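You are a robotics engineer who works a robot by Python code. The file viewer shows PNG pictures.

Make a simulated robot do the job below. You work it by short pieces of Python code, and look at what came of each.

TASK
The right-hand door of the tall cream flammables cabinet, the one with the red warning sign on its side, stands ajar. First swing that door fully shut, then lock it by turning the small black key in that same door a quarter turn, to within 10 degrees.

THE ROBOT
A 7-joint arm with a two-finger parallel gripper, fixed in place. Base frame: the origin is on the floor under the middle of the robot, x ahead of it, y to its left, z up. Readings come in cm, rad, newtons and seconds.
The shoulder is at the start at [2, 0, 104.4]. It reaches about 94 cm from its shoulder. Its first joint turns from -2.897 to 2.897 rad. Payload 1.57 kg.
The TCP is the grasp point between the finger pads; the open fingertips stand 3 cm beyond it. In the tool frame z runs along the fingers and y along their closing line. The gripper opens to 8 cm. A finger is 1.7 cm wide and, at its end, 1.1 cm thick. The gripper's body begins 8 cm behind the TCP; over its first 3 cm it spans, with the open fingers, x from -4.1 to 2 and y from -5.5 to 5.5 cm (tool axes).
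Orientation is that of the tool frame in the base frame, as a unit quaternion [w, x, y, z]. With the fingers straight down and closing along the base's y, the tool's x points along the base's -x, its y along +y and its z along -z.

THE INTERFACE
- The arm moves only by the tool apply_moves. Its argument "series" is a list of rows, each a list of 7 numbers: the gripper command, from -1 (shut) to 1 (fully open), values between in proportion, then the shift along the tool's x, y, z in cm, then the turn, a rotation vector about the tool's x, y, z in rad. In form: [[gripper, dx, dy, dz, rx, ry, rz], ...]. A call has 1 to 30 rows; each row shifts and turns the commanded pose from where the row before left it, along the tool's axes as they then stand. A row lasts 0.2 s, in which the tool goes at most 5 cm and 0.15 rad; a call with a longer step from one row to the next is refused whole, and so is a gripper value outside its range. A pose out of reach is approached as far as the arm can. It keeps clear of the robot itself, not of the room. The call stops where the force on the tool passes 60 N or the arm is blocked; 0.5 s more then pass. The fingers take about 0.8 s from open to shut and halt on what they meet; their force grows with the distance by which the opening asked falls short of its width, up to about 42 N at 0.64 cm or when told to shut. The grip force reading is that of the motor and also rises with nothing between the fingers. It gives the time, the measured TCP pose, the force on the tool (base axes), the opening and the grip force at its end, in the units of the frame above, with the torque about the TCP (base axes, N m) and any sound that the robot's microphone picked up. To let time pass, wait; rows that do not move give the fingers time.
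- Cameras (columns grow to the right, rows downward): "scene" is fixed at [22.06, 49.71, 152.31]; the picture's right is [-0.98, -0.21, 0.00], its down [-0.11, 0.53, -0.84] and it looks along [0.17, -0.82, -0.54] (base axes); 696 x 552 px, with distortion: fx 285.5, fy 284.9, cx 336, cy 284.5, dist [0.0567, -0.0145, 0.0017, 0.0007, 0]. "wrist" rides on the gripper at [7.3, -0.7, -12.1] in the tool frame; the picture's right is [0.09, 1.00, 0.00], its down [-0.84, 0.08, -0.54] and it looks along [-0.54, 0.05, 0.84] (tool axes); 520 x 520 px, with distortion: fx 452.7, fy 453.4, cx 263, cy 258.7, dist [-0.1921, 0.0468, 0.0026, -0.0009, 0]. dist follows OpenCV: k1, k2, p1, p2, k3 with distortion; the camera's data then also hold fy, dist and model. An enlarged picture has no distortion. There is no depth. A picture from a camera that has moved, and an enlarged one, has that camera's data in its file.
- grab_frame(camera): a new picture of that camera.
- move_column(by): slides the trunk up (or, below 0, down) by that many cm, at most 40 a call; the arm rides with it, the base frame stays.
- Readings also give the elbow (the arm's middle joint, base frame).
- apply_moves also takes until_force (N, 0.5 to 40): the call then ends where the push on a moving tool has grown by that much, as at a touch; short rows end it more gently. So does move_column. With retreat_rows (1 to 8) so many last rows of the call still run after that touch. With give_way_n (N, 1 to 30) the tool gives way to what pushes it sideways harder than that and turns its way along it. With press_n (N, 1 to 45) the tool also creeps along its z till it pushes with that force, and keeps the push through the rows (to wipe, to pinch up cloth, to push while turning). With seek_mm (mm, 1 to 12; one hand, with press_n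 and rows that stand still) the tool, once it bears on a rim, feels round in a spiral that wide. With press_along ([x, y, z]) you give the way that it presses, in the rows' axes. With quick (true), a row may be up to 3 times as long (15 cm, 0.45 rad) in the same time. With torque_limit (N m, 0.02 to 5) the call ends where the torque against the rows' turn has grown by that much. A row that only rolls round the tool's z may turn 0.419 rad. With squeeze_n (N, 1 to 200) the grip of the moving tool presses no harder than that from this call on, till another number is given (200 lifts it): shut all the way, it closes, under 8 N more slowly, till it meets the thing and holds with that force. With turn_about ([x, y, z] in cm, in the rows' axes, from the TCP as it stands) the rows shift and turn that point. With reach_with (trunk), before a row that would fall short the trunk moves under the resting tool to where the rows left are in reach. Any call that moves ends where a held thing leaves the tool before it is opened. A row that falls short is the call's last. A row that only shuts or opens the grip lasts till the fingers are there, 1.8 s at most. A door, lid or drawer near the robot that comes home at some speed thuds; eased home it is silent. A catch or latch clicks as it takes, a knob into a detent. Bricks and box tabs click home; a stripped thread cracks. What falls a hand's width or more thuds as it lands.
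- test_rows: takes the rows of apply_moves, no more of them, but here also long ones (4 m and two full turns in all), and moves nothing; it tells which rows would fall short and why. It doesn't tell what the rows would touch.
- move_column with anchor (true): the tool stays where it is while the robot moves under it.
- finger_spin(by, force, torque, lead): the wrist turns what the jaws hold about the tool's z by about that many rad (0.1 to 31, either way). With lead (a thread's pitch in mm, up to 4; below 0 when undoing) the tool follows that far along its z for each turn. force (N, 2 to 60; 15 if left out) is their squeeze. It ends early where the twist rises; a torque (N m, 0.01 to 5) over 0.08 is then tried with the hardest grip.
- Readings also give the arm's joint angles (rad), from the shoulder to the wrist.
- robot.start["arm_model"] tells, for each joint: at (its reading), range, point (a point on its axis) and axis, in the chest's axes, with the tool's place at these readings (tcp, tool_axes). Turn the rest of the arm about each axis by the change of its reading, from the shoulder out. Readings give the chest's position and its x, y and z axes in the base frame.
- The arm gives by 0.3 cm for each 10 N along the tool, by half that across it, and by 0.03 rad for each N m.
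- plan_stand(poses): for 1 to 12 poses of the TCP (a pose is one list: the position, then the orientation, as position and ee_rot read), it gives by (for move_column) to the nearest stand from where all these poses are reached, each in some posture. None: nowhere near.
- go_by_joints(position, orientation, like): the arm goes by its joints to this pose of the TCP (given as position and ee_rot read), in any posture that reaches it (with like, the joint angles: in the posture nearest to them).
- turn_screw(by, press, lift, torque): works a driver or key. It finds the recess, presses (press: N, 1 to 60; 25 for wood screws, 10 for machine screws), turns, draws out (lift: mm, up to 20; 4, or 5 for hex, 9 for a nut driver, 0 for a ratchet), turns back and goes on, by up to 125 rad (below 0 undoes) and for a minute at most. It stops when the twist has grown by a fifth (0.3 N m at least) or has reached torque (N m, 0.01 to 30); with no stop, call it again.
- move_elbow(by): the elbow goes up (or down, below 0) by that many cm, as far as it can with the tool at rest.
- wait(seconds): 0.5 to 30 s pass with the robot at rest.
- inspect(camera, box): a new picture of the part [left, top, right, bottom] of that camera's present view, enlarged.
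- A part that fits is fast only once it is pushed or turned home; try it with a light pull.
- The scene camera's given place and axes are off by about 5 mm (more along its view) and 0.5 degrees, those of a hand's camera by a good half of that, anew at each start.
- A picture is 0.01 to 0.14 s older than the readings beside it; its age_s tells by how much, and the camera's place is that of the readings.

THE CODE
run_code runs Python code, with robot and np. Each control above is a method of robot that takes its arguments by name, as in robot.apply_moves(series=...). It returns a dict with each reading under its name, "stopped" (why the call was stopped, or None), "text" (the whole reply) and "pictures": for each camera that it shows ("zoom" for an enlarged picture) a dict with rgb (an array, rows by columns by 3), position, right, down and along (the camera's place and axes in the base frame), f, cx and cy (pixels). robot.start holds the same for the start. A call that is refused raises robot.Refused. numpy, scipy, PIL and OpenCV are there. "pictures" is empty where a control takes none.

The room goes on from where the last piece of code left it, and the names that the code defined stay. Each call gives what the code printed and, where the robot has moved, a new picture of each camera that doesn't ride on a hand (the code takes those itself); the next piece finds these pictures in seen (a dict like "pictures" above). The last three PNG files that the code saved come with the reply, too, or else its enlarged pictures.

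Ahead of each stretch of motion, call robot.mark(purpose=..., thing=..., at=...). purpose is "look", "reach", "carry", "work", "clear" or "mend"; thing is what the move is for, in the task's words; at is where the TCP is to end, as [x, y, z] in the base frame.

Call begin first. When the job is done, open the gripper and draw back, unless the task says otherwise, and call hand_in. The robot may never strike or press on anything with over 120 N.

Request:
begin()

```text
The code runs in /workdir/runs/start0.
t: 0.0
position: [32.05, 25.89, 133.5]
ee_rot: [0.0, 0.0, 1.0, 0.0]
wrist_force: [0.4, -0.5, 0.7]
torque: [0.04, -0.01, 0.01]
gripper_width: 7.98
grip_force: 0.0
joint angles: [-0.812, 0.138, -0.124, 1.049, 0.017, 1.955, 0.695]
elbow: [8.13, 5.59, 139.72]
trunk travel left (down, up): [-5.9, 5.6]
chest position: [-0.0, -0.02, 104.44]
chest axes: [[1.0, 0.0002, 0.0], [-0.0002, 1.0, 0.0], [0.0, 0.0, 1.0]]
at 0 s; pictures: scene
```

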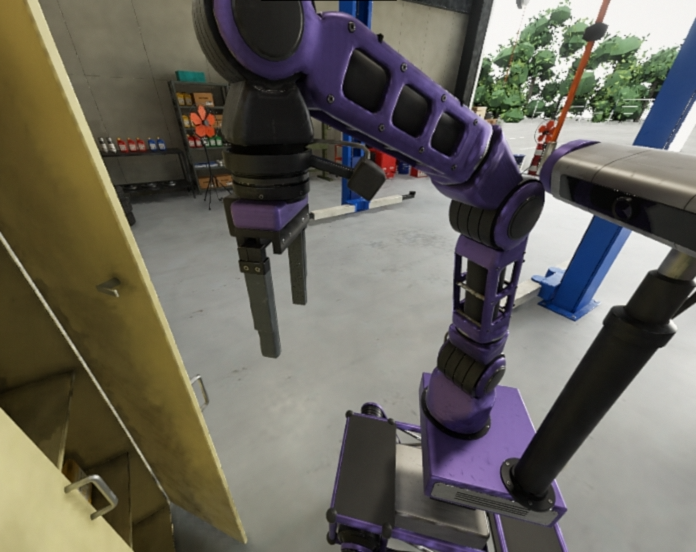

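```python
import pprint
from PIL import Image
s=robot.start
for k,v in s.items():
    if k!='pictures': print(k, v)
for k,p in s['pictures'].items():
    print(k,{a:b for a,b in p.items() if a!='rgb'})
w=robot.grab_frame(camera='wrist')
print(w['text'])
p=w['pictures']['wrist'];print({a:b for a,b in p.items() if a!='rgb'})
Image.fromarray(p['rgb']).save('w0.png')
sc=s['pictures']['scene']
Image.fromarray(sc['rgb']).resize((1392,1104),Image.LANCZOS).save('s0.png')
```

```text
stopped None
text t: 0.0
position: [32.05, 25.89, 133.5]
ee_rot: [0.0, 0.0, 1.0, 0.0]
wrist_force: [0.4, -0.5, 0.7]
torque: [0.04, -0.01, 0.01]
gripper_width: 7.98
grip_force: 0.0
joint angles: [-0.812, 0.138, -0.124, 1.049, 0.017, 1.955, 0.695]
elbow: [8.13, 5.59, 139.72]
trunk travel left (down, up): [-5.9, 5.6]
chest position: [-0.0, -0.02, 104.44]
chest axes: [[1.0, 0.0002, 0.0], [-0.0002, 1.0, 0.0], [0.0, 0.0, 1.0]]
t 0.0
position [32.05, 25.89, 133.5]
ee_rot [0.0, 0.0, 1.0, 0.0]
wrist_force [0.4, -0.5, 0.7]
torque [0.04, -0.01, 0.01]
gripper_width 7.98
grip_force 0.0
joint angles [-0.812, 0.138, -0.124, 1.049, 0.017, 1.955, 0.695]
elbow [8.13, 5.59, 139.72]
trunk travel left (down, up) [-5.9, 5.6]
chest position [-0.0, -0.02, 104.44]
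chest axes [[1.0, 0.0002, 0.0], [-0.0002, 1.0, 0.0], [0.0, 0.0, 1.0]]
arm_model {'at': [-0.81175, 0.13858, -0.12409, 1.04947, 0.01815, 1.95442, 0.69534], 'range': [[-2.86234, 2.86234], [-1.46608, 2.05949], [-2.56563, 2.56563], [0.03491, 2.56563], [-2.86234, 2.86234], [-2.00713, 2.00713], [-3.00197, 3.00197]], 'point': [[2.0, 0.0, -15.0], [2.0, 0.0, 0.0], [3.03, 1.08, 10.7], [8.18, 5.87, 35.16], [15.08, 11.71, 42.69], [32.02, 25.86, 51.6], [32.02, 25.86, 44.6]], 'axis': [[0.0, 0.0, -1.0], [-0.7255, 0.6882, 0.0], [0.0951, 0.1003, 0.9904], [-0.6356, 0.7718, -0.0171], [0.7117, 0.5944, 0.3743], [-0.6409, 0.7676, -0.0002], [0.0002, -0.0001, -1.0]], 'slides': [False, False, False, False, False, False, False], 'tcp': [32.02, 25.86, 29.1], 'tool_axes': [[-1.0, -0.0003, -0.0002], [-0.0003, 1.0, -0.0001], [0.0002, -0.0001, -1.0]]}
scene {'position': array([ 22.06,  49.71, 152.31]), 'right': array([-0.9785, -0.2062,  0.    ]), 'down': array([-0.1112,  0.5279, -0.842 ]), 'along': array([ 0.1736, -0.8239, -0.5395]), 'f': 285.5, 'cx': 336.0, 'cy': 284.5, 'fy': 284.9, 'dist': array([ 0.0567, -0.0145,  0.0017,  0.0007,  0.    ]), 'model': 'radial', 'age_s': 0.032}
wrist {'position': array([ 24.55,  25.25, 145.55]), 'right': array([-9.370e-02,  9.956e-01,  1.000e-04]), 'down': array([0.8369, 0.0787, 0.5417]), 'along': array([ 0.5393,  0.0509, -0.8406]), 'f': 452.7, 'cx': 263.0, 'cy': 258.7, 'fy': 453.4, 'dist': array([-0.1921,  0.0468,  0.0026, -0.0009,  0.    ]), 'model': 'radial', 'age_s': 0.015}
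taken
{'position': array([ 24.55,  25.25, 145.55]), 'right': array([-9.370e-02,  9.956e-01,  1.000e-04]), 'down': array([0.8369, 0.0787, 0.5417]), 'along': array([ 0.5393,  0.0509, -0.8406]), 'f': 452.7, 'cx': 263.0, 'cy': 258.7, 'fy': 453.4, 'dist': array([-0.1921,  0.0468,  0.0026, -0.0009,  0.    ]), 'model': 'radial', 'age_s': 0.015}
at 0 s; pictures: w0.png, s0.png
```

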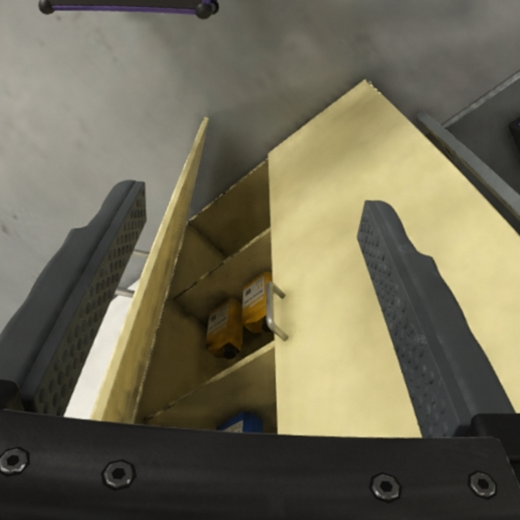

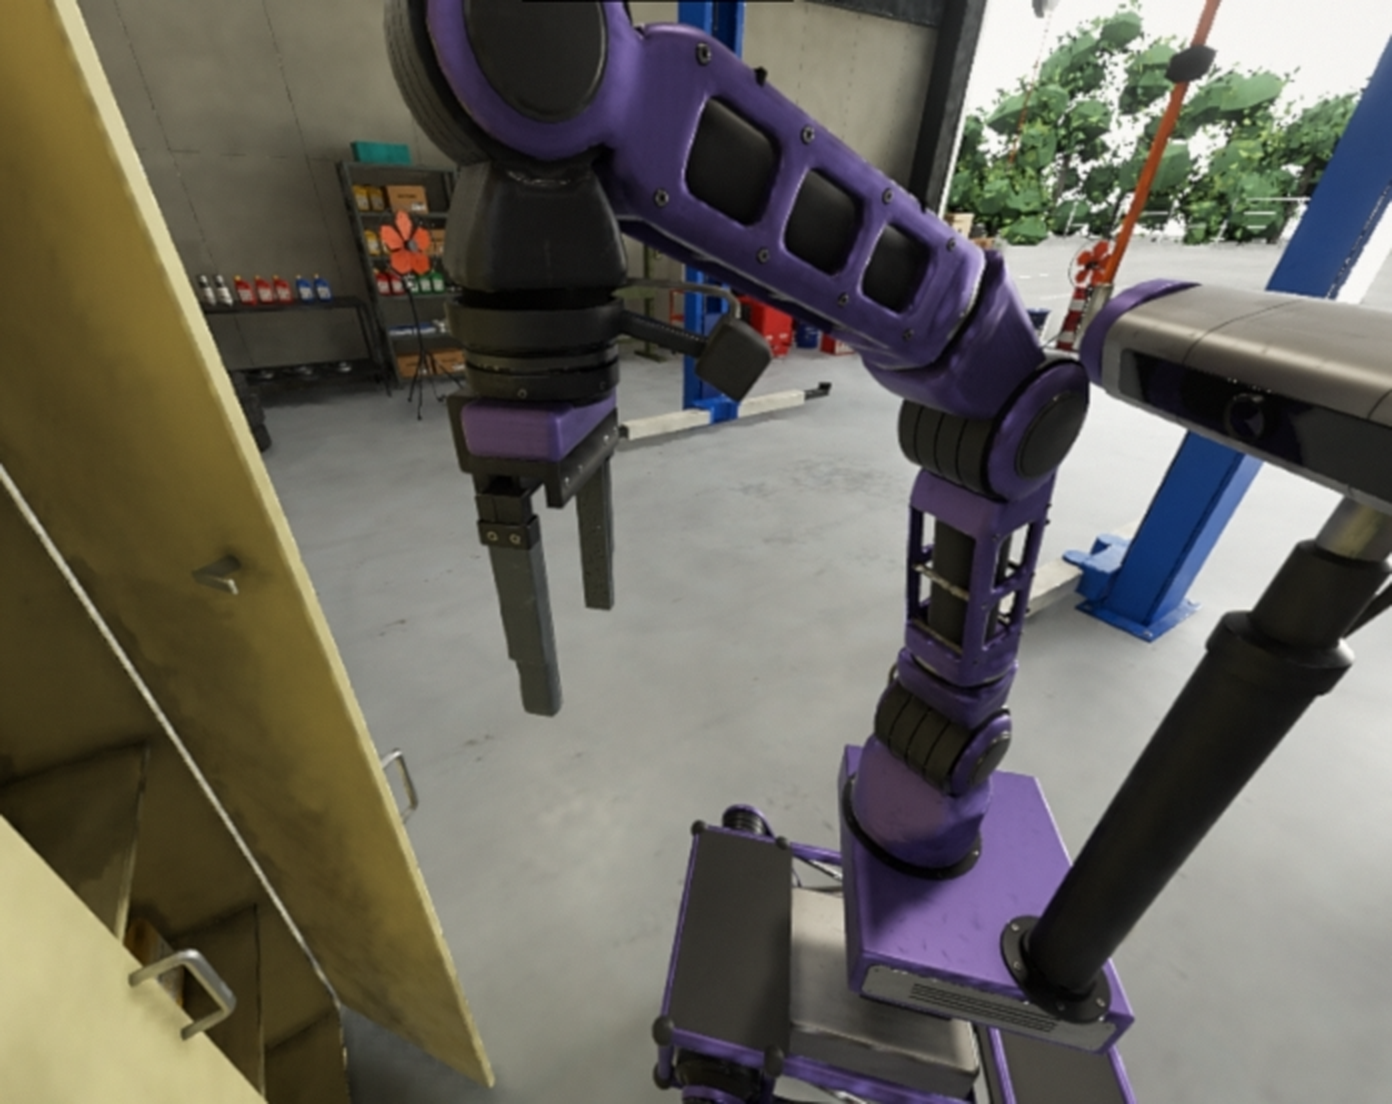

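```python
import cv2
from scipy.spatial.transform import Rotation as R
def ray(p,u,v):
    K=np.array([[p['f'],0,p['cx']],[0,p.get('fy',p['f']),p['cy']],[0,0,1]])
    d=p.get('dist',None)
    if d is None: d=np.zeros(5)
    x=cv2.undistortPointsIter(np.array([[[u,v]]],float),K,np.array(d,float),None,None,(3,100,1e-9))[0,0]
    r=x[0]*np.array(p['right'])+x[1]*np.array(p['down'])+np.array(p['along'])
    return np.array(p['position'],float), r/np.linalg.norm(r)
def proj(p,X):
    X=np.atleast_2d(np.array(X,float))-p['position']
    c=np.stack([X@p['right'],X@p['down'],X@p['along']],1)
    K=np.array([[p['f'],0,p['cx']],[0,p.get('fy',p['f']),p['cy']],[0,0,1]])
    d=p.get('dist',None)
    if d is None: d=np.zeros(5)
    return cv2.projectPoints(c,np.zeros(3),np.zeros(3),K,np.array(d,float))[0][:,0]
def tri(*rays):
    A=np.zeros((3,3));b=np.zeros(3)
    for o,d in rays:
        M=np.eye(3)-np.outer(d,d);A+=M;b+=M@o
    X=np.linalg.solve(A,b)
    return X,[round(float(np.linalg.norm(np.cross(X-o,d))),2) for o,d in rays]
def onz(r,z):
    o,d=r; return o+d*(z-o[2])/d[2]
W0=p; S0=sc
for n,a,b in [('corner',(245,543),(207,118)),('Lh top',(66,489),(284,337)),('Lh bot',(92,517),(283,295)),('hinge bot',(170,502),(189,221))]:
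    print(n,tri(ray(S0,*a),ray(W0,*b)))
z1=robot.inspect(camera='scene',box=[60,240,160,340])['pictures']['zoom']
z2=robot.inspect(camera='scene',box=[40,340,260,552])['pictures']['zoom']
z3=robot.inspect(camera='wrist',box=[60,90,400,430])['pictures']['zoom']
for z in (z1,z2,z3): print(z['rgb'].shape,{a:b for a,b in z.items() if a!='rgb'})
```

```text
corner (array([ 72.04792127,   8.98783293, -19.73972879]), [0.96, 0.96])
Lh top (array([77.72496491, 33.81678024, 88.11694516]), [0.63, 0.63])
Lh bot (array([77.68400309, 34.07714862, 76.27652582]), [0.64, 0.64])
hinge bot (array([112.47028732,   3.82243772, -13.14190715]), [0.99, 0.99])
(549, 696, 3) {'position': array([ 22.06,  49.71, 152.31]), 'right': array([-0.9785, -0.2062,  0.    ]), 'down': array([-0.1112,  0.5279, -0.842 ]), 'along': array([ 0.1736, -0.8239, -0.5395]), 'f': 1595.4, 'cx': 1574.4, 'cy': 245.7, 'age_s': 0.032}
(549, 696, 3) {'position': array([ 22.06,  49.71, 152.31]), 'right': array([-0.9785, -0.2062,  0.    ]), 'down': array([-0.1112,  0.5279, -0.842 ]), 'along': array([ 0.1736, -0.8239, -0.5395]), 'f': 768.0, 'cx': 828.6, 'cy': -142.5, 'age_s': 0.032}
(520, 520, 3) {'position': array([ 24.55,  25.25, 145.55]), 'right': array([-9.370e-02,  9.956e-01,  1.000e-04]), 'down': array([0.8369, 0.0787, 0.5417]), 'along': array([ 0.5393,  0.0509, -0.8406]), 'f': 646.9, 'cx': 312.7, 'cy': 259.3, 'age_s': 0.015}
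at 0 s; pictures: 003_zoom.png, 004_zoom.png, 005_zoom.png
```

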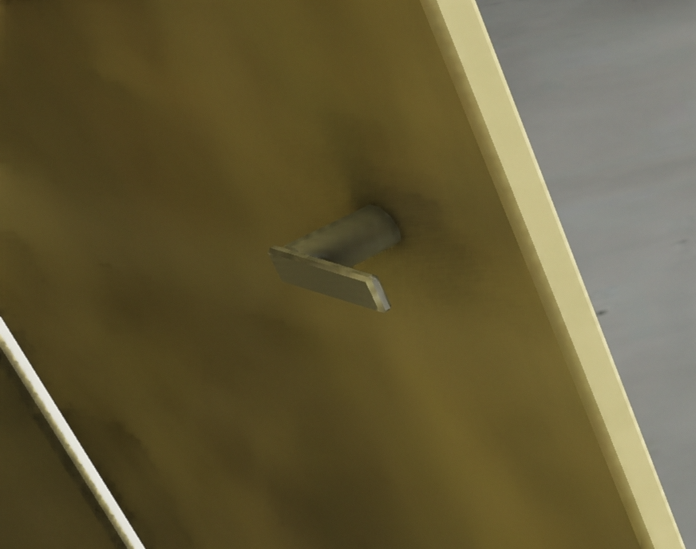

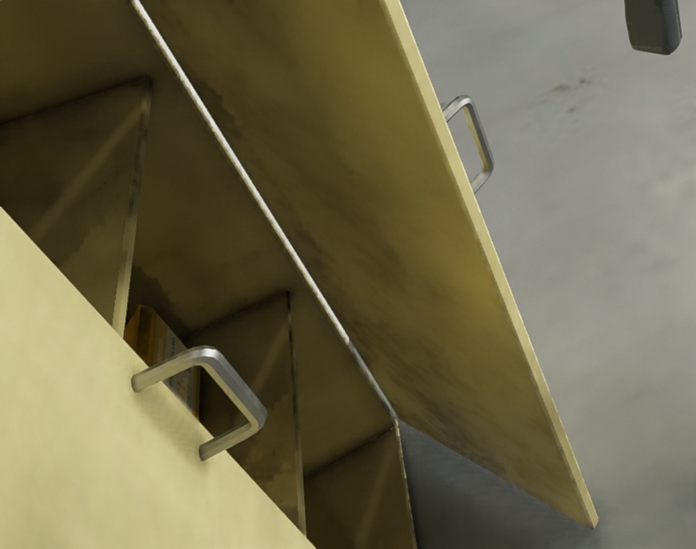

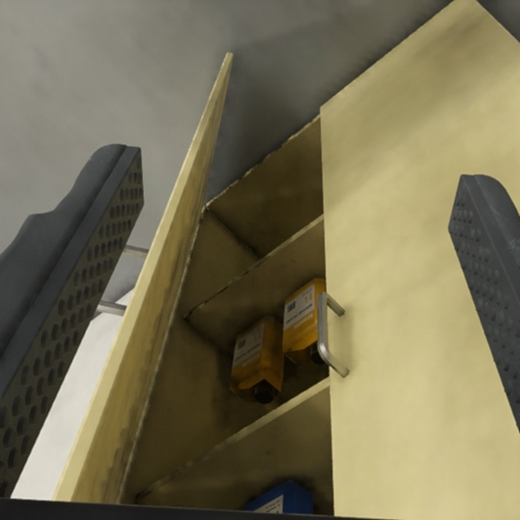

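```python
np.set_printoptions(precision=2,suppress=True)
for z in (0,2,5,10):
    print('z',z)
    for n,pp,a in [('corner W',z3,(230,53)),('corner S',z2,(596,527)),('hinge W',z3,(204,207)),('hinge S',z2,(398,420)),('Ldoor free W',z3,(320,107)),('Ldoor hinge W',W0,(365,80))]:
        print('  ',n,onz(ray(pp,*a),z))
za=robot.inspect(camera='wrist',box=[170,60,400,260])['pictures']['zoom']
zb=robot.inspect(camera='scene',box=[200,180,400,380])['pictures']['zoom']
zc=robot.inspect(camera='wrist',box=[50,230,250,430])['pictures']['zoom']
```

```text
z 0
   corner W [65.4  10.67  0.  ]
   corner S [66.67 13.68  0.  ]
   hinge W [104.76   5.05   0.  ]
   hinge S [106.47   7.34   0.  ]
   Ldoor free W [75.85 31.81  0.  ]
   Ldoor hinge W [48.05 59.88  0.  ]
z 2
   corner W [64.84 10.88  2.  ]
   corner S [66.09 14.15  2.  ]
   hinge W [103.66   5.33   2.  ]
   hinge S [105.36   7.9    2.  ]
   Ldoor free W [75.14 31.72  2.  ]
   Ldoor hinge W [47.73 59.4   2.  ]
z 5
   corner W [63.99 11.18  5.  ]
   corner S [65.21 14.86  5.  ]
   hinge W [102.     5.74   5.  ]
   hinge S [103.7    8.73   5.  ]
   Ldoor free W [74.09 31.58  5.  ]
   Ldoor hinge W [47.24 58.69  5.  ]
z 10
   corner W [62.59 11.68 10.  ]
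   corner S [63.74 16.05 10.  ]
   hinge W [99.25  6.44 10.  ]
   hinge S [100.93  10.12  10.  ]
   Ldoor free W [72.32 31.36 10.  ]
   Ldoor hinge W [46.44 57.5  10.  ]
at 0 s; pictures: 006_zoom.png, 007_zoom.png, 008_zoom.png
```

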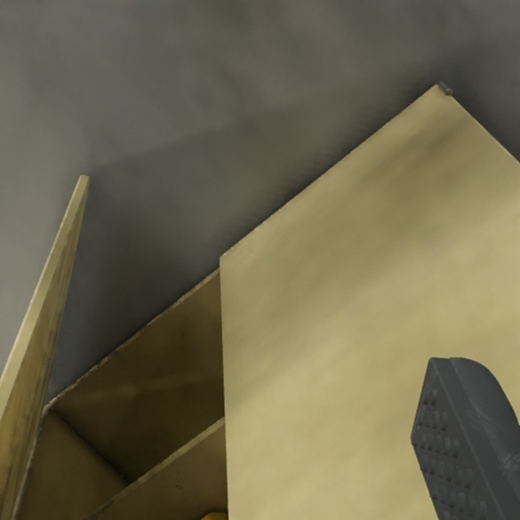

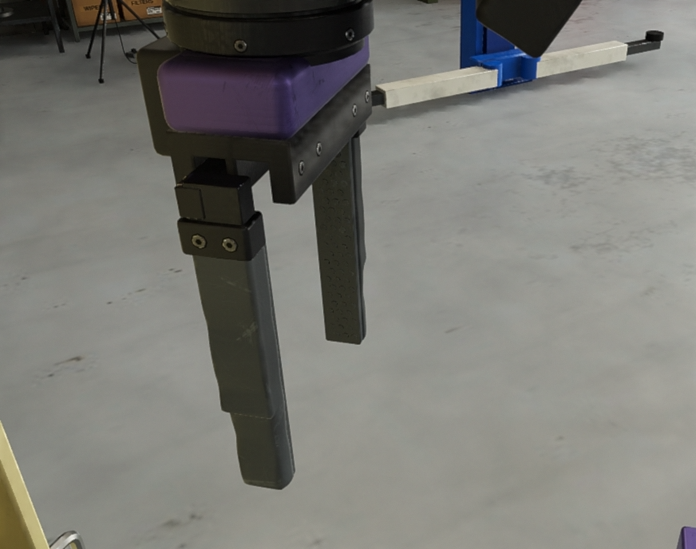

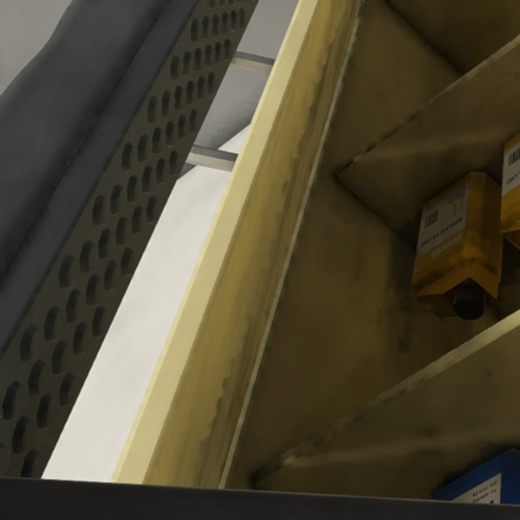

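```python
from scipy.optimize import least_squares
def adj(p,rv,dp):
    q=dict(p);M=R.from_rotvec(rv).as_matrix()
    for k in ('right','down','along'): q[k]=M@np.array(p[k])
    q['position']=np.array(p['position'])+dp
    return q
def vline_res(p,uv,xy):
    o,d=ray(p,*uv); n=np.array([-(xy[1]-o[1]),xy[0]-o[0],0]);n/=np.linalg.norm(n)
    return d@n
def pt_res(p,uv,X):
    o,d=ray(p,*uv); v=np.array(X)-o; v/=np.linalg.norm(v); return np.cross(d,v)
def res(x):
    rs,ps,rw,pw=x[0:3],x[3:6],x[6:9],x[9:12]
    C=x[12:14];zb_=x[14];H=x[15:17];L=x[17:19];LH=x[19:21];hx=x[21:23];h1,h2=x[23:25]
    S=lambda p:adj(p,rs,ps);Wc=lambda p:adj(p,rw,pw)
    r=[rs/0.006,ps/0.5,rw/0.004,pw/0.3,[(zb_-1.5)/2]]
    sg=0.002
    r+=[pt_res(Wc(za),(84,176),[*C,zb_])/sg,pt_res(S(z2),(596,526),[*C,zb_])/sg]
    r+=[[vline_res(S(z1),(455,0),C)/sg,vline_res(S(z1),(668,548),C)/sg,vline_res(S(z2),(393,0),C)/sg,vline_res(Wc(zc),(125,478),C)/sg,vline_res(Wc(zc),(308,0),C)/sg]]
    r+=[pt_res(Wc(za),(220,258),[*L,zb_])/sg,[vline_res(Wc(z3),(333,510),L)/sg,vline_res(S(z2),(0,207),L)/sg,vline_res(S(z2),(314,548),L)/sg]]
    r+=[pt_res(Wc(za),(438,84),[*LH,zb_])/sg]
    r+=[pt_res(Wc(za),(45,405),[*H,zb_])/sg/3,pt_res(S(z2),(398,420),[*H,zb_])/sg/3]
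    r+=[pt_res(Wc(z3),(345,373),[*hx,h1])/sg,pt_res(S(z2),(137,383),[*hx,h1])/sg,pt_res(Wc(z3),(341,312),[*hx,h2])/sg,pt_res(S(z2),(203,452),[*hx,h2])/sg]
    return np.concatenate([np.ravel(a) for a in r])
x0=np.r_[np.zeros(12),65,11,1,104,5,75,32,48,60,73,34,93,82]
sol=least_squares(res,x0);x=sol.x
print(np.degrees(x[0:3]),x[3:6],np.degrees(x[6:9]),x[9:12]);print(x[12:]);print(sol.fun)
Sadj=lambda p:adj(p,x[0:3],x[3:6])
C=x[12:14];L=x[17:19];LH=x[19:21]
H=L+(L-LH)*1.005;print('H',H,np.linalg.norm(L-LH),np.linalg.norm(C-H),np.degrees(np.arctan2(*(LH-L)[::-1])),np.degrees(np.arctan2(*(C-H)[::-1])))
def onplane(r,P,n):
    o,d=r;P=np.array(P,float);n=np.array(n,float);return o+d*((P-o)@n)/(d@n)
u=(C-H)/np.linalg.norm(C-H);nin=np.array([u[1],-u[0],0])
print(nin, onplane(ray(Sadj(z1),380,225),np.r_[C,0]+0.7*nin,nin))
```

```text
[-0.76  0.32 -0.06] [-0.32 -0.24 -0.32] [ 0.11 -0.06 -0.01] [0.11 0.09 0.13]
[ 65.38  11.18   0.72 104.62   5.31  76.11  32.15  48.04  60.32  74.07
  33.71  91.82  80.73]
[-2.2   0.93 -0.16 -0.63 -0.49 -0.65  0.49 -0.25 -0.02  0.38  0.29  0.45
 -0.39  0.62  0.38  0.14 -0.83 -0.26 -0.18  0.07  0.31 -0.54 -0.01  0.06
 -0.4   0.03 -0.14 -0.1  -0.27  0.3   0.   -0.   -0.   -0.02 -0.1   0.
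  0.03  0.1  -0.01 -0.05 -0.13 -0.07  0.04  0.12  0.    0.07 -0.41  0.
  0.05  0.46 -0.06]
H [104.32   3.83] 39.7705405267293 39.62289099797048 134.8927432207512 169.3162777078693
[0.19 0.98 0.  ] [ 73.38  10.38 122.02]
at 0 s; pictures: none, as the robot has not moved
```

```python
am=robot.start['arm_model']
def fk(q,chest=np.array([0,0,104.44])):
    T=np.eye(4);pts=[]
    for i in range(7):
        a=np.array(am['axis'][i]);a/=np.linalg.norm(a);P=np.array(am['point'][i])
        pts.append(T[:3,:3]@P+T[:3,3]+chest)
        M=R.from_rotvec(a*(q[i]-am['at'][i])).as_matrix()
        A=np.eye(4);A[:3,:3]=M;A[:3,3]=P-M@P;T=T@A
    return T[:3,:3]@np.array(am['tcp'])+T[:3,3]+chest, T[:3,:3]@np.array(am['tool_axes']).T, np.array(pts)
def ikstep(q,P,M):
    q=np.array(q,float)
    for it in range(30):
        p0,m0,_=fk(q);e=np.r_[(P-p0)/100,0.3*R.from_matrix(M@m0.T).as_rotvec()]
        if np.linalg.norm(e)<1e-5:break
        J=np.zeros((6,7))
        for i in range(7):
            d=np.zeros(7);d[i]=1e-4;p1,m1,_=fk(q+d);J[:,i]=np.r_[(p1-p0)/100,0.3*R.from_matrix(m1@m0.T).as_rotvec()]/1e-4
        q+=J.T@np.linalg.solve(J@J.T+1e-5*np.eye(6),e)
    return q
def pose(r):
    w,a,b,c=r['ee_rot'];return np.array(r['position'],float),R.from_quat([a,b,c,w]).as_matrix()
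def frame(yaw,pitch=0,roll=0):
    y=np.radians(yaw);pi=np.radians(pitch)
    zt=np.array([np.cos(y)*np.cos(pi),np.sin(y)*np.cos(pi),-np.sin(pi)]);yt=np.array([-np.sin(y),np.cos(y),0]);xt=np.cross(yt,zt)
    return np.stack([xt,yt,zt],1)@R.from_rotvec([0,0,np.radians(roll)]).as_matrix()
def torows(P0,M0,poses,grips):
    rows=[]
    if np.isscalar(grips): grips=[grips]*len(poses)
    for (P,M),g in zip(poses,grips):
        rows.append([float(g),*map(float,M0.T@(P-P0)),*map(float,R.from_matrix(M0.T@M).as_rotvec())]);P0,M0=P,M
    return rows
def ease(n):
    v=np.minimum(1,np.minimum(np.arange(1,n+1),np.arange(n,0,-1))/3);return np.cumsum(v)/v.sum()
def path(P0,M0,P1,M1,n,via=None):
    rv=R.from_matrix(M0.T@M1).as_rotvec();out=[]
    P1=np.array(P1,float)
    V=(P0+P1)/2 if via is None else np.array(via,float)
    for t in ease(n): out.append(((1-t)**2*P0+2*t*(1-t)*V+t*t*P1,M0@R.from_rotvec(rv*t).as_matrix()))
    return out
def doorpt(ang,rad,off,z):
    a=np.radians(134.9+ang);u=np.array([np.cos(a),np.sin(a)]);n=np.array([-u[1],u[0]])
    return np.r_[H+rad*u+off*n,z]
P0,M0=pose(robot.start)
print(doorpt(34.4,32,0,114),doorpt(34.4,32,12,114),doorpt(0,32,3,114))
M1=frame(65);P1=doorpt(34.4,32,0.7,115)-13*M1[:,2]
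print(P1)
ps=path(P0,M0,P1,M1,18,via=[48,-6,122])
q=np.array(am['at'])
for P,M in ps:
    q=ikstep(q,P,M);print(P,q,fk(q)[2][3],fk(q)[2][5])
for P,M in path(P1,M1,doorpt(0,32,3,115),frame(45),8):
    q=ikstep(q,P,M);print(P,q,fk(q)[2][3],fk(q)[2][5])
rows=torows(P0,M0,ps,1)
print(np.abs(np.array(rows)).max(0))
print(robot.test_rows(series=rows)['text'])
```

```text
[ 72.88   9.77 114.  ] [ 70.65  -2.02 114.  ] [ 79.61  24.38 114.  ]
[ 67.25  -2.7  115.  ]
[ 32.72  24.58 133.02] [-0.79  0.1  -0.13  1.12  0.01  1.89  0.64] [  7.26   4.66 139.93] [ 32.08  24.15 155.51]
[ 34.06  22.04 132.08] [-0.76  0.02 -0.16  1.24  0.    1.78  0.54] [  5.54   2.56 140.35] [ 32.15  20.75 154.46]
[ 36.09  18.47 130.7 ] [-0.71 -0.07 -0.21  1.39  0.01  1.62  0.39] [  3.29   0.13 140.6 ] [ 32.37  15.79 152.72]
[ 38.15  15.17 129.35] [-0.66 -0.13 -0.27  1.51  0.04  1.47  0.23] [  1.52  -1.6  140.58] [ 32.73  11.04 150.79]
[ 40.23  12.14 128.03] [-0.63 -0.18 -0.35  1.6   0.1   1.33  0.05] [  0.32  -2.76 140.47] [ 33.26   6.52 148.67]
[ 42.34   9.4  126.75] [-0.62 -0.2  -0.44  1.68  0.19  1.2  -0.15] [ -0.22  -3.46 140.38] [ 33.98   2.23 146.37]
[ 44.48   6.92 125.51] [-0.61 -0.19 -0.56  1.73  0.31  1.1  -0.37] [ -0.05  -3.76 140.36] [ 34.91  -1.79 143.92]
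[ 46.64   4.72 124.3 ] [-0.63 -0.16 -0.68  1.77  0.48  1.04 -0.63] [  0.93  -3.58 140.43] [ 36.06  -5.52 141.31]
[ 48.83   2.8  123.12] [-0.64 -0.09 -0.83  1.79  0.71  1.03 -0.92] [  2.88  -2.64 140.51] [ 37.44  -8.95 138.58]
[ 51.04   1.15 121.99] [-0.62  0.02 -0.95  1.79  0.97  1.11 -1.22] [  6.11  -0.66 140.38] [ 39.08 -12.04 135.74]
[ 53.28  -0.22 120.88] [-0.53  0.17 -1.    1.77  1.22  1.26 -1.46] [ 10.53   1.52 139.57] [ 40.97 -14.8  132.82]
[ 55.54  -1.32 119.81] [-0.41  0.31 -0.98  1.74  1.41  1.4  -1.63] [ 15.08   2.41 138.08] [ 43.12 -17.18 129.84]
[ 57.83  -2.15 118.78] [-0.29  0.43 -0.92  1.69  1.56  1.52 -1.76] [ 19.16   2.13 136.22] [ 45.54 -19.19 126.83]
[ 60.15  -2.7  117.78] [-0.19  0.54 -0.85  1.62  1.69  1.62 -1.85] [ 22.73   1.2  134.06] [ 48.22 -20.8  123.81]
[ 62.49  -2.97 116.82] [-0.1   0.65 -0.78  1.53  1.79  1.7  -1.91] [ 25.85  -0.05 131.64] [ 51.15 -21.99 120.82]
[ 64.86  -2.97 115.89] [-0.03  0.75 -0.71  1.42  1.89  1.77 -1.96] [ 28.58  -1.47 128.94] [ 54.33 -22.76 117.87]
[ 66.45  -2.82 115.29] [ 0.01  0.82 -0.66  1.33  1.95  1.8  -1.98] [ 30.22  -2.47 126.94] [ 56.58 -23.03 115.95]
[ 67.25  -2.7  115.  ] [ 0.03  0.86 -0.64  1.28  1.98  1.81 -1.99] [ 30.99  -2.98 125.87] [ 57.74 -23.09 115.  ]
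[ 67.94  -1.19 115.  ] [-0.    0.84 -0.63  1.3   1.99  1.77 -1.99] [ 30.85  -2.05 126.17] [ 58.04 -21.4  115.  ]
[ 69.31   1.82 115.  ] [-0.06  0.83 -0.63  1.33  2.02  1.68 -2.  ] [ 30.55  -0.27 126.66] [ 58.63 -17.99 115.  ]
[ 71.37   6.33 115.  ] [-0.15  0.81 -0.62  1.35  2.07  1.54 -2.01] [ 30.13   2.22 127.08] [ 59.56 -12.82 115.  ]
[ 73.43  10.84 115.  ] [-0.23  0.81 -0.6   1.35  2.12  1.4  -2.02] [ 29.81   4.55 127.14] [ 60.52  -7.59 115.  ]
[ 75.49  15.36 115.  ] [-0.31  0.82 -0.59  1.32  2.18  1.26 -2.03] [ 29.64   6.74 126.79] [ 61.53  -2.29 115.  ]
[ 77.55  19.87 115.  ] [-0.38  0.85 -0.57  1.26  2.25  1.11 -2.03] [ 29.67   8.84 126.  ] [ 62.59   3.06 115.  ]
[ 78.92  22.88 115.  ] [-0.42  0.87 -0.56  1.21  2.29  1.01 -2.03] [ 29.83  10.19 125.19] [ 63.32   6.66 115.  ]
[ 79.61  24.38 115.  ] [-0.43  0.89 -0.56  1.17  2.31  0.96 -2.03] [ 29.95  10.85 124.68] [ 63.7    8.47 115.  ]
[1.   1.71 3.75 1.36 0.06 0.09 0.06]
every row is in reach
at 0 s; pictures: scene
```

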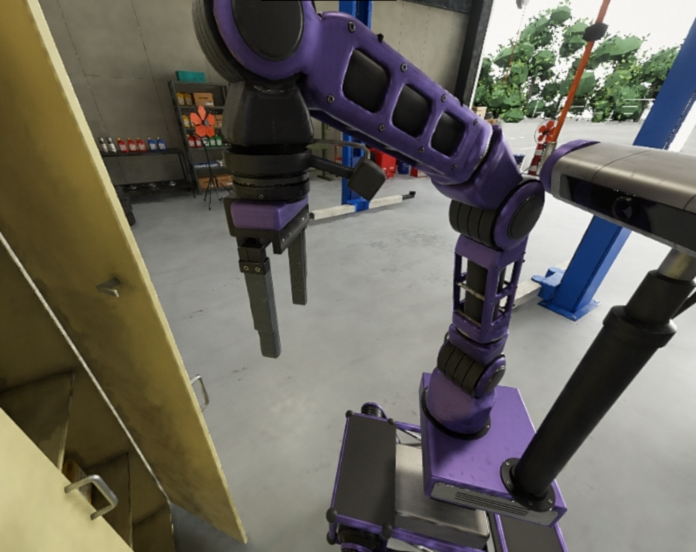

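```python
M1=frame(63,0,90);P1=doorpt(34.4,31.6,0.7,122)-14*M1[:,2]
ps=path(P0,M0,P1,M1,17,via=[46,-4,126])
q=np.array(am['at'])
for P,M in ps:
    q=ikstep(q,P,M)
print(q)
rows=torows(P0,M0,ps,list(np.linspace(1,0.25,17)))
print(np.linalg.norm(np.array(rows)[:,1:4],axis=1).max(),np.linalg.norm(np.array(rows)[:,4:],axis=1).max())
t=robot.test_rows(series=rows)['text'];print(t)
if t.startswith('every row'):
    robot.mark(purpose='reach',thing='right-hand door of the flammables cabinet',at=list(map(float,P1)))
    r=robot.apply_moves(series=rows);print(r['text'])
    W1=robot.grab_frame(camera='wrist')['pictures']['wrist']
    Image.fromarray(W1['rgb']).resize((1040,1040),Image.LANCZOS).save('w1.png')
```

```text
[ 0.13  0.72 -0.47  1.24  1.85  1.69 -0.32]
4.186810616815539 0.10835467171611939
every row is in reach
t: 6.5
position: [66.69, -3.49, 121.95]
ee_rot: [0.164, 0.164, 0.687, 0.689]
wrist_force: [0.0, 0.4, -0.4]
torque: [0.01, 0.04, -0.03]
gripper_width: 5.0
grip_force: 0.1
joint angles: [1.023, 1.405, 1.833, 1.241, -0.173, 0.89, 0.386]
elbow: [23.74, -28.32, 111.18]
joints allow a turn about the tool's z of: [3.142, -3.84]
trunk travel left (down, up): [-5.9, 5.6]
chest position: [-0.07, 0.06, 104.5]
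chest axes: [[1.0, 0.0, 0.0001], [0.0, 1.0, 0.0], [-0.0001, 0.0, 1.0]]
at 6 s; pictures: scene, w1.png
```

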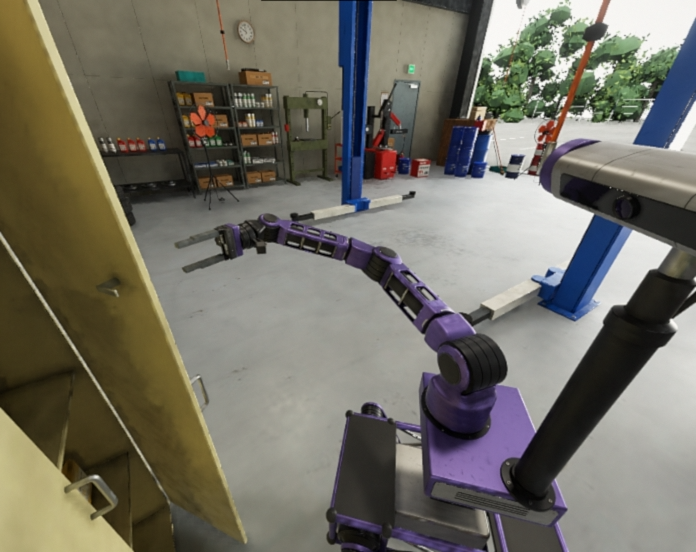

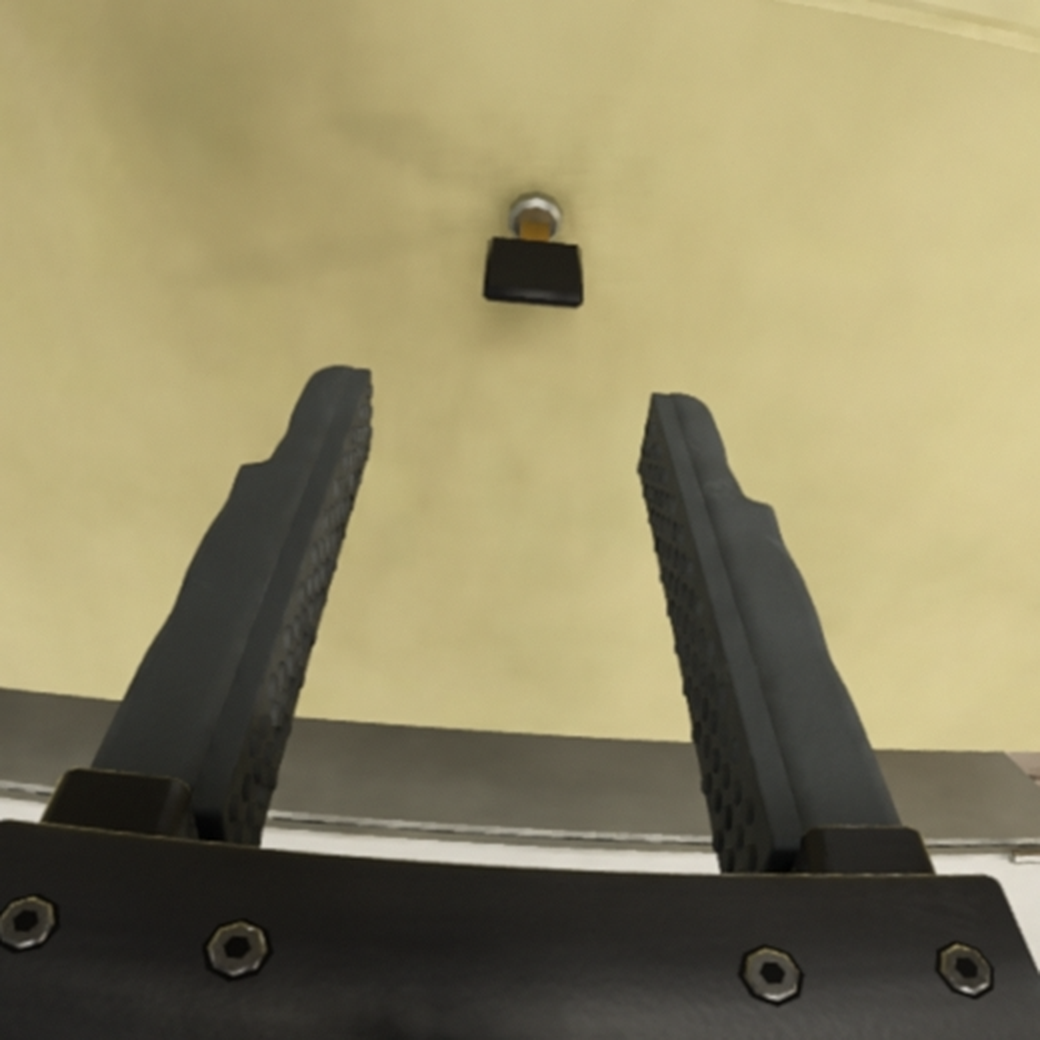

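```python
r1=r
k1=robot.inspect(camera='wrist',box=[215,75,320,180])['pictures']['zoom']
s1=robot.inspect(camera='scene',box=[85,205,245,331])['pictures']['zoom']
e1=robot.inspect(camera='wrist',box=[380,0,520,140])['pictures']['zoom']
P,M=pose(r1)
for sy in (-1,1):
    print(proj(Sadj(s1),[P+M@np.array([sx*0.85,sy*2.5,3]) for sx in (1,-1)]))
```

```text
[[427.02 281.56]
 [411.02 271.82]]
[[401.   195.53]
 [384.7  186.59]]
at 6 s; pictures: 015_zoom.png, 016_zoom.png, 017_zoom.png
```

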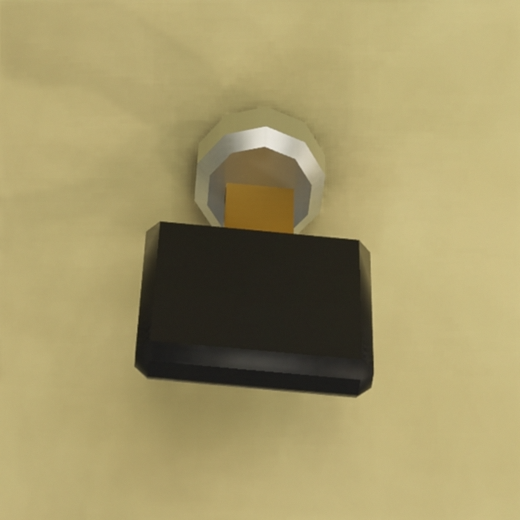

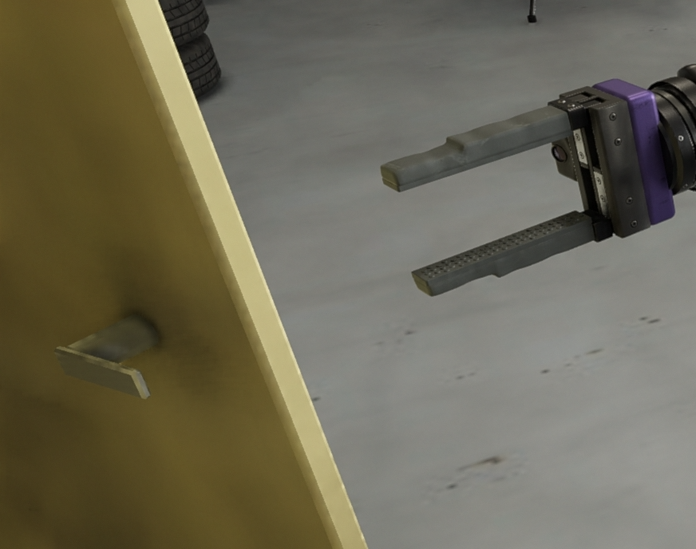

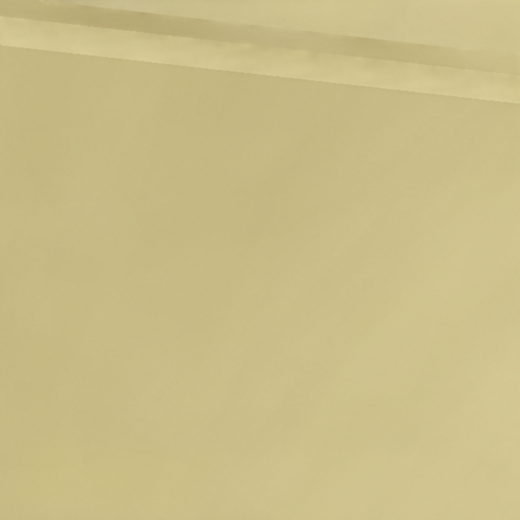

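```python
def az(p,uv):
    o,d=ray(p,*uv);return o[:2],d[:2]/np.linalg.norm(d[:2])
def isect(*ls):
    A=np.zeros((2,2));b=np.zeros(2)
    for o,d in ls:
        Mx=np.eye(2)-np.outer(d,d);A+=Mx;b+=Mx@o
    X=np.linalg.solve(A,b);return X,[round(float(d[0]*(X-o)[1]-d[1]*(X-o)[0]),2) for o,d in ls]
Co,e=isect(az(e1,(260,76)),az(Sadj(z1),(474,0)),az(Sadj(z1),(684,548)),az(zc,(113,478)),az(zc,(298,0)));print('outer free edge',Co,e)
Hh,e=isect(az(W1,(260,366)),az(Sadj(z1),(0,323)),az(Sadj(z1),(140,548)),az(zc,(222,485)));print('hinge',Hh,e)
u=(Co-H)/np.linalg.norm(Co-H);n=np.array([-u[1],u[0],0]);print(u,n,np.linalg.norm(Co-H))
B=onplane(ray(k1,261,165),np.r_[Co,0],n);print('base',B,(B[:2]-H)@u)
for nm,uv in [('front',(259,190)),('bow0',(259,245)),('bow1',(254,382)),('bowL',(136,365)),('bowR',(374,382))]:
    X=onplane(ray(k1,*uv),B,np.r_[u,0]);print(nm,X,(X-B)@n)
```

```text
outer free edge [65.33 10.47] [-0.08, -0.1, -0.11, -0.05, 0.25]
hinge [105.67   4.75] [0.09, 0.1, 0.08, -0.25]
[-0.99  0.17] [-0.17 -0.99  0.  ] 39.546361324715996
base [ 72.03   9.33 122.06] 32.75654199710365
front [ 71.94   8.79 122.04] 0.5444063018336053
bow0 [ 71.74   7.67 122.07] 1.6820714863652508
bow1 [ 71.31   5.13 122.07] 4.25333029229416
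bowL [ 71.33   5.24 120.8 ] 4.14460680894431
bowR [ 71.35   5.32 123.36] 4.061001718377218
at 6 s; pictures: none, as the robot has not moved
```

```python
a0=np.degrees(np.arctan2(u[1],u[0]))-134.9;print(a0)
RAD=32.75;ZK=122.06
P,M=pose(r1)
P2=doorpt(a0,RAD,7.5,ZK);M2=frame(44.9+a0,0,0)
ps=path(P,M,P2,M2,14,via=doorpt(a0,RAD,11,ZK))
rows=torows(P,M,ps,0.25)
print(np.linalg.norm(np.array(rows)[:,4:],axis=1).max())
arc=[(doorpt(a,RAD,3,ZK),frame(44.9+a)) for a in np.linspace(a0,0,8)]
print(robot.test_rows(series=torows(P,M,ps+arc+[(arc[-1][0],frame(44.9,0,-95))],0.25))['text'])
t=robot.test_rows(series=torows(P,M,ps+arc+[(arc[-1][0],frame(44.9,0,95))],0.25))['text'];print(t)
if t.startswith('every row'):
    robot.mark(purpose='reach',thing='right-hand door of the flammables cabinet',at=list(map(float,P2)))
    r2=robot.apply_moves(series=rows);print(r2['text'])
    W2=robot.grab_frame(camera='wrist')['pictures']['wrist']
    Image.fromarray(W2['rgb']).resize((1040,1040),Image.LANCZOS).save('w2.png')
    print(2*proj(W2,[B,B+4.2*n]))
```

```text
35.44449092029791
0.13277432767324726
every row is in reach
every row is in reach
t: 9.8
position: [70.77, 1.95, 122.06]
ee_rot: [0.538, -0.456, 0.542, 0.456]
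wrist_force: [0.2, 0.7, -0.3]
torque: [0.01, 0.0, 0.01]
gripper_width: 5.0
grip_force: 0.0
joint angles: [0.538, 1.44, 2.086, 0.532, -0.438, 1.456, -1.196]
elbow: [34.04, -15.47, 110.83]
joints allow a turn about the tool's z of: [4.363, -1.92]
trunk travel left (down, up): [-5.9, 5.6]
chest position: [-0.2, -0.05, 104.29]
chest axes: [[1.0, 0.0, 0.0], [0.0, 1.0, 0.0001], [0.0, -0.0001, 1.0]]
[[523.86 323.5 ]
 [523.41 402.36]]
at 10 s; pictures: scene, w2.png
```

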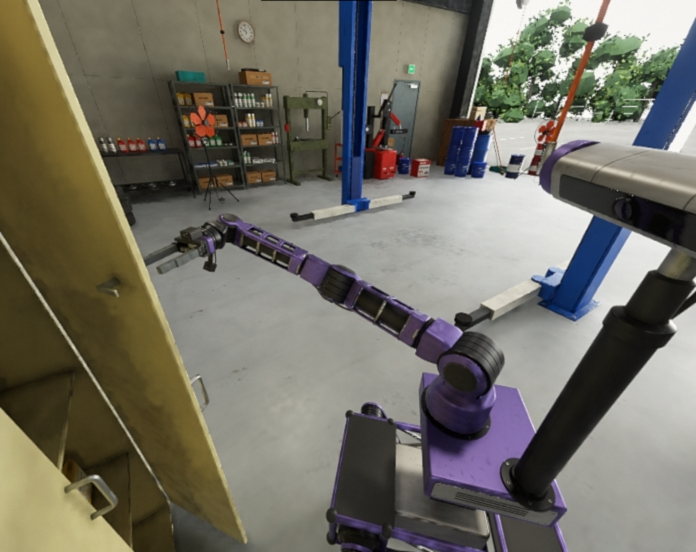

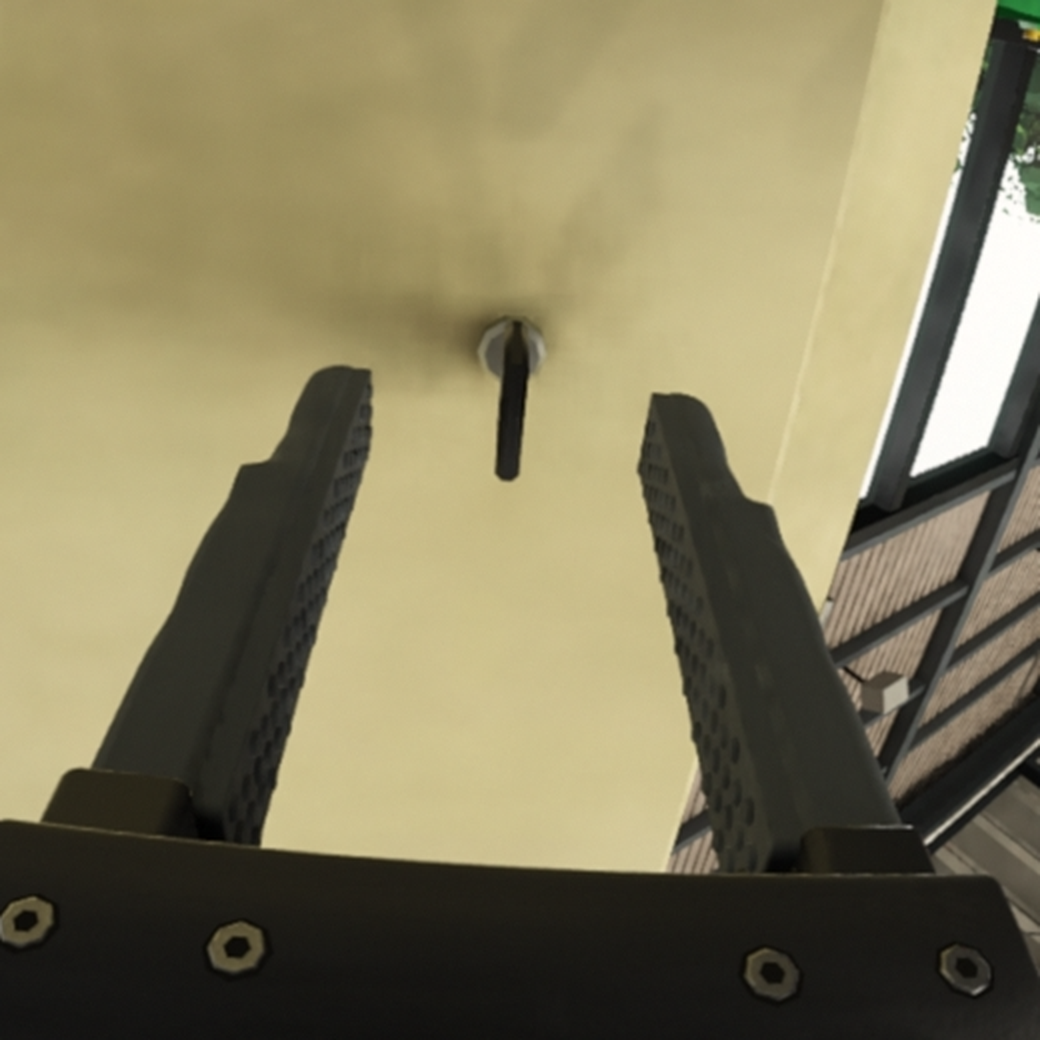

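```python
k2=robot.inspect(camera='wrist',box=[205,145,310,250])['pictures']['zoom']
print(proj(k2,[B,B+0.55*n,B+4.2*n+[0,0,1.3],B+1.7*n-[0,0,1.3]]))
print(isect(az(e1,(260,76)),az(W2,(441,2)),az(W2,(388,240)),az(W2,(335,428))))
```

```text
[[281.72  86.02]
 [281.6  107.68]
 [266.18 429.02]
 [295.21   9.75]]
(array([65.34, 10.66]), [-0.0, 0.1, -0.01, -0.09])
at 10 s; pictures: 023_zoom.png
```

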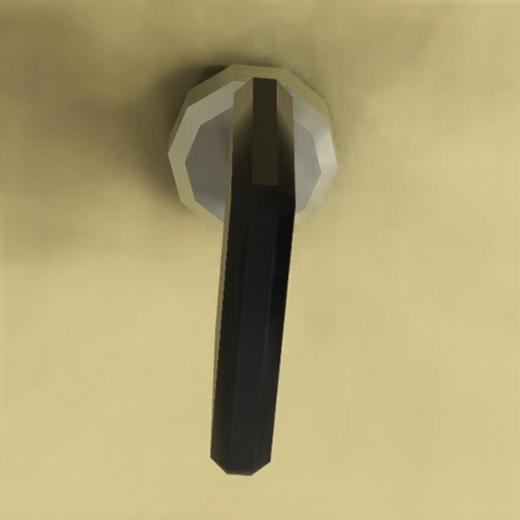

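```python
P,M=pose(r2)
for nm,a,b in [('front',(259,190),(252,162)),('bowend',(254,385),(251,332))]:
    X,e=tri(ray(k1,*a),ray(k2,*b));print(nm,X,e,M.T@(X-P))
print(proj(W2,[P+M@np.array([sx*0.85,sy*2.5,3]) for sy in(-1,1) for sx in (1,-1)])*2)
print(M.T@(W2['position']-P))
f1=robot.inspect(camera='wrist',box=[140,150,380,390])['pictures']['zoom']
print(proj(f1,[P+M@np.array([sx*0.85,sy*2.5,3]) for sy in(-1,1) for sx in (1,-1)]))
```

```text
front [ 72.     8.62 122.27] [0.28, 0.28] [-0.24 -0.1   6.78]
bowend [ 71.4    5.01 122.23] [0.2, 0.2] [-0.18 -0.11  3.12]
[[389.34 354.83]
 [387.63 438.12]
 [664.45 378.86]
 [649.46 459.85]]
[  7.33  -0.64 -12.09]
[[120.79  62.68]
 [119.7  151.7 ]
 [413.44  88.42]
 [396.79 174.78]]
at 10 s; pictures: 024_zoom.png
```

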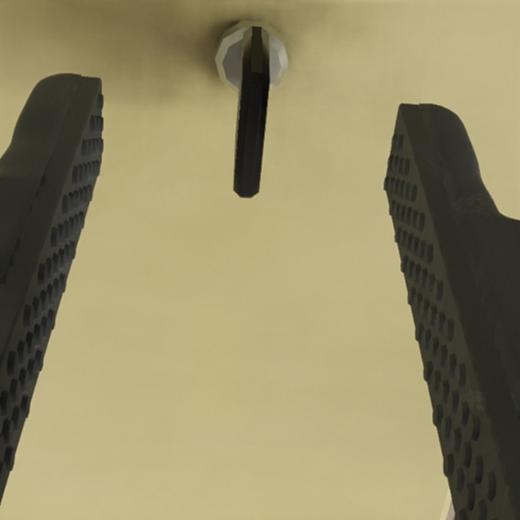

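```python
def wadj(p,rr,c):
    Mm=pose(rr)[1];return adj(p,Mm@c[:3],Mm@c[3:6])
def res2(y):
    c=y[:6];F=y[6:9];E=y[9:12];P,M=pose(r2)
    r=[c[:3]/0.005,c[3:]/0.3,[(F[2]-E[2])/0.02],[((F-E)[:2]@u)/0.05],[(y[12]-3)/0.1,(y[13]-0.82)/0.05,(y[14]-2.55)/0.07]]
    for (sx,sy),uv in zip([(1,-1),(-1,-1),(1,1),(-1,1)],[(101,78),(100,162),(401,104),(385,187)]):
        r.append(pt_res(wadj(f1,r2,c),uv,P+M@np.array([sx*y[13],sy*y[14],y[12]]))/0.002)
    r+=[pt_res(wadj(k1,r1,c),(259,190),F)/0.002,pt_res(wadj(k2,r2,c),(252,162),F)/0.002,pt_res(wadj(k1,r1,c),(254,382),E)/0.002,pt_res(wadj(k2,r2,c),(251,335),E)/0.003]
    return np.concatenate([np.ravel(a) for a in r])
so=least_squares(res2,np.r_[np.zeros(6),72,8.6,122,71.4,5,122,3,.82,2.55]);y=so.x;WC=y[:6]
print(np.degrees(y[:3]),y[3:],so.fun)
print(M.T@(y[6:9]-P),M.T@(y[9:12]-P))
```

```text
[-0.28  0.01 -0.1 ] [  0.19   0.18   0.19  71.9    9.05 122.39  71.29   5.46 122.39   3.01
   0.81   2.56] [-0.99  0.04 -0.36  0.64  0.6   0.64  0.2   0.06  0.12 -0.1   0.09  0.04
  0.17 -0.4   0.46 -0.15 -0.    0.05  0.14 -0.31 -0.37  0.06 -0.14  0.45
 -0.35 -0.78 -0.94 -0.04  0.42  0.22 -0.24  0.13  0.17  0.   -0.05]
[-0.36  0.08  7.18] [-0.34  0.08  3.55]
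at 10 s; pictures: none, as the robot has not moved
```

```python
ZK=122.38;RAD=32.8
angs=list(np.linspace(a0,4,13))+[2.8,2.0]+list(np.linspace(1.5,-2.5,13))
ps=[(doorpt(a0,RAD,5,ZK),frame(44.9+a0))]+[(doorpt(a,RAD,2.85,ZK),frame(44.9+max(a,0))) for a in angs]
rows=torows(P2,M2,ps,0.25);print(len(rows))
t=robot.test_rows(series=rows)['text'];print(t)
if t.startswith('every row'):
    robot.mark(purpose='work',thing='right-hand door of the flammables cabinet',at=list(map(float,doorpt(0,RAD,2.85,ZK))))
    r3=robot.apply_moves(series=rows,until_force=14);print(r3['text'])
    W3=robot.grab_frame(camera='wrist')['pictures']['wrist']
    Image.fromarray(W3['rgb']).resize((1040,1040),Image.LANCZOS).save('w3.png')
    print(doorpt(0,RAD,2.85,ZK),ps[-1][0])
```

```text
29
every row is in reach
t: 21.3
position: [78.92, 24.71, 122.31]
ee_rot: [0.653, -0.271, 0.653, 0.27]
wrist_force: [-3.5, -3.1, -1.4]
torque: [0.0, 0.0, -0.02]
gripper_width: 5.0
grip_force: 0.0
joint angles: [0.428, 1.227, 1.552, 1.105, -0.672, 0.164, -0.576]
elbow: [34.41, -10.99, 116.23]
joints allow a turn about the tool's z of: [5.061, -2.793]
trunk travel left (down, up): [-5.9, 5.6]
chest position: [-0.22, -0.07, 104.33]
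chest axes: [[1.0, 0.0, 0.0003], [0.0, 1.0, 0.0003], [-0.0003, -0.0003, 1.0]]
heard: click
stopped in row 23: the force on the tool changed by as much as was asked; the commanded pose now lies on the row's line, as far along as the tool got
[ 79.15  25.05 122.38] [ 80.1   26.13 122.38]
at 21 s; pictures: scene, w3.png
```

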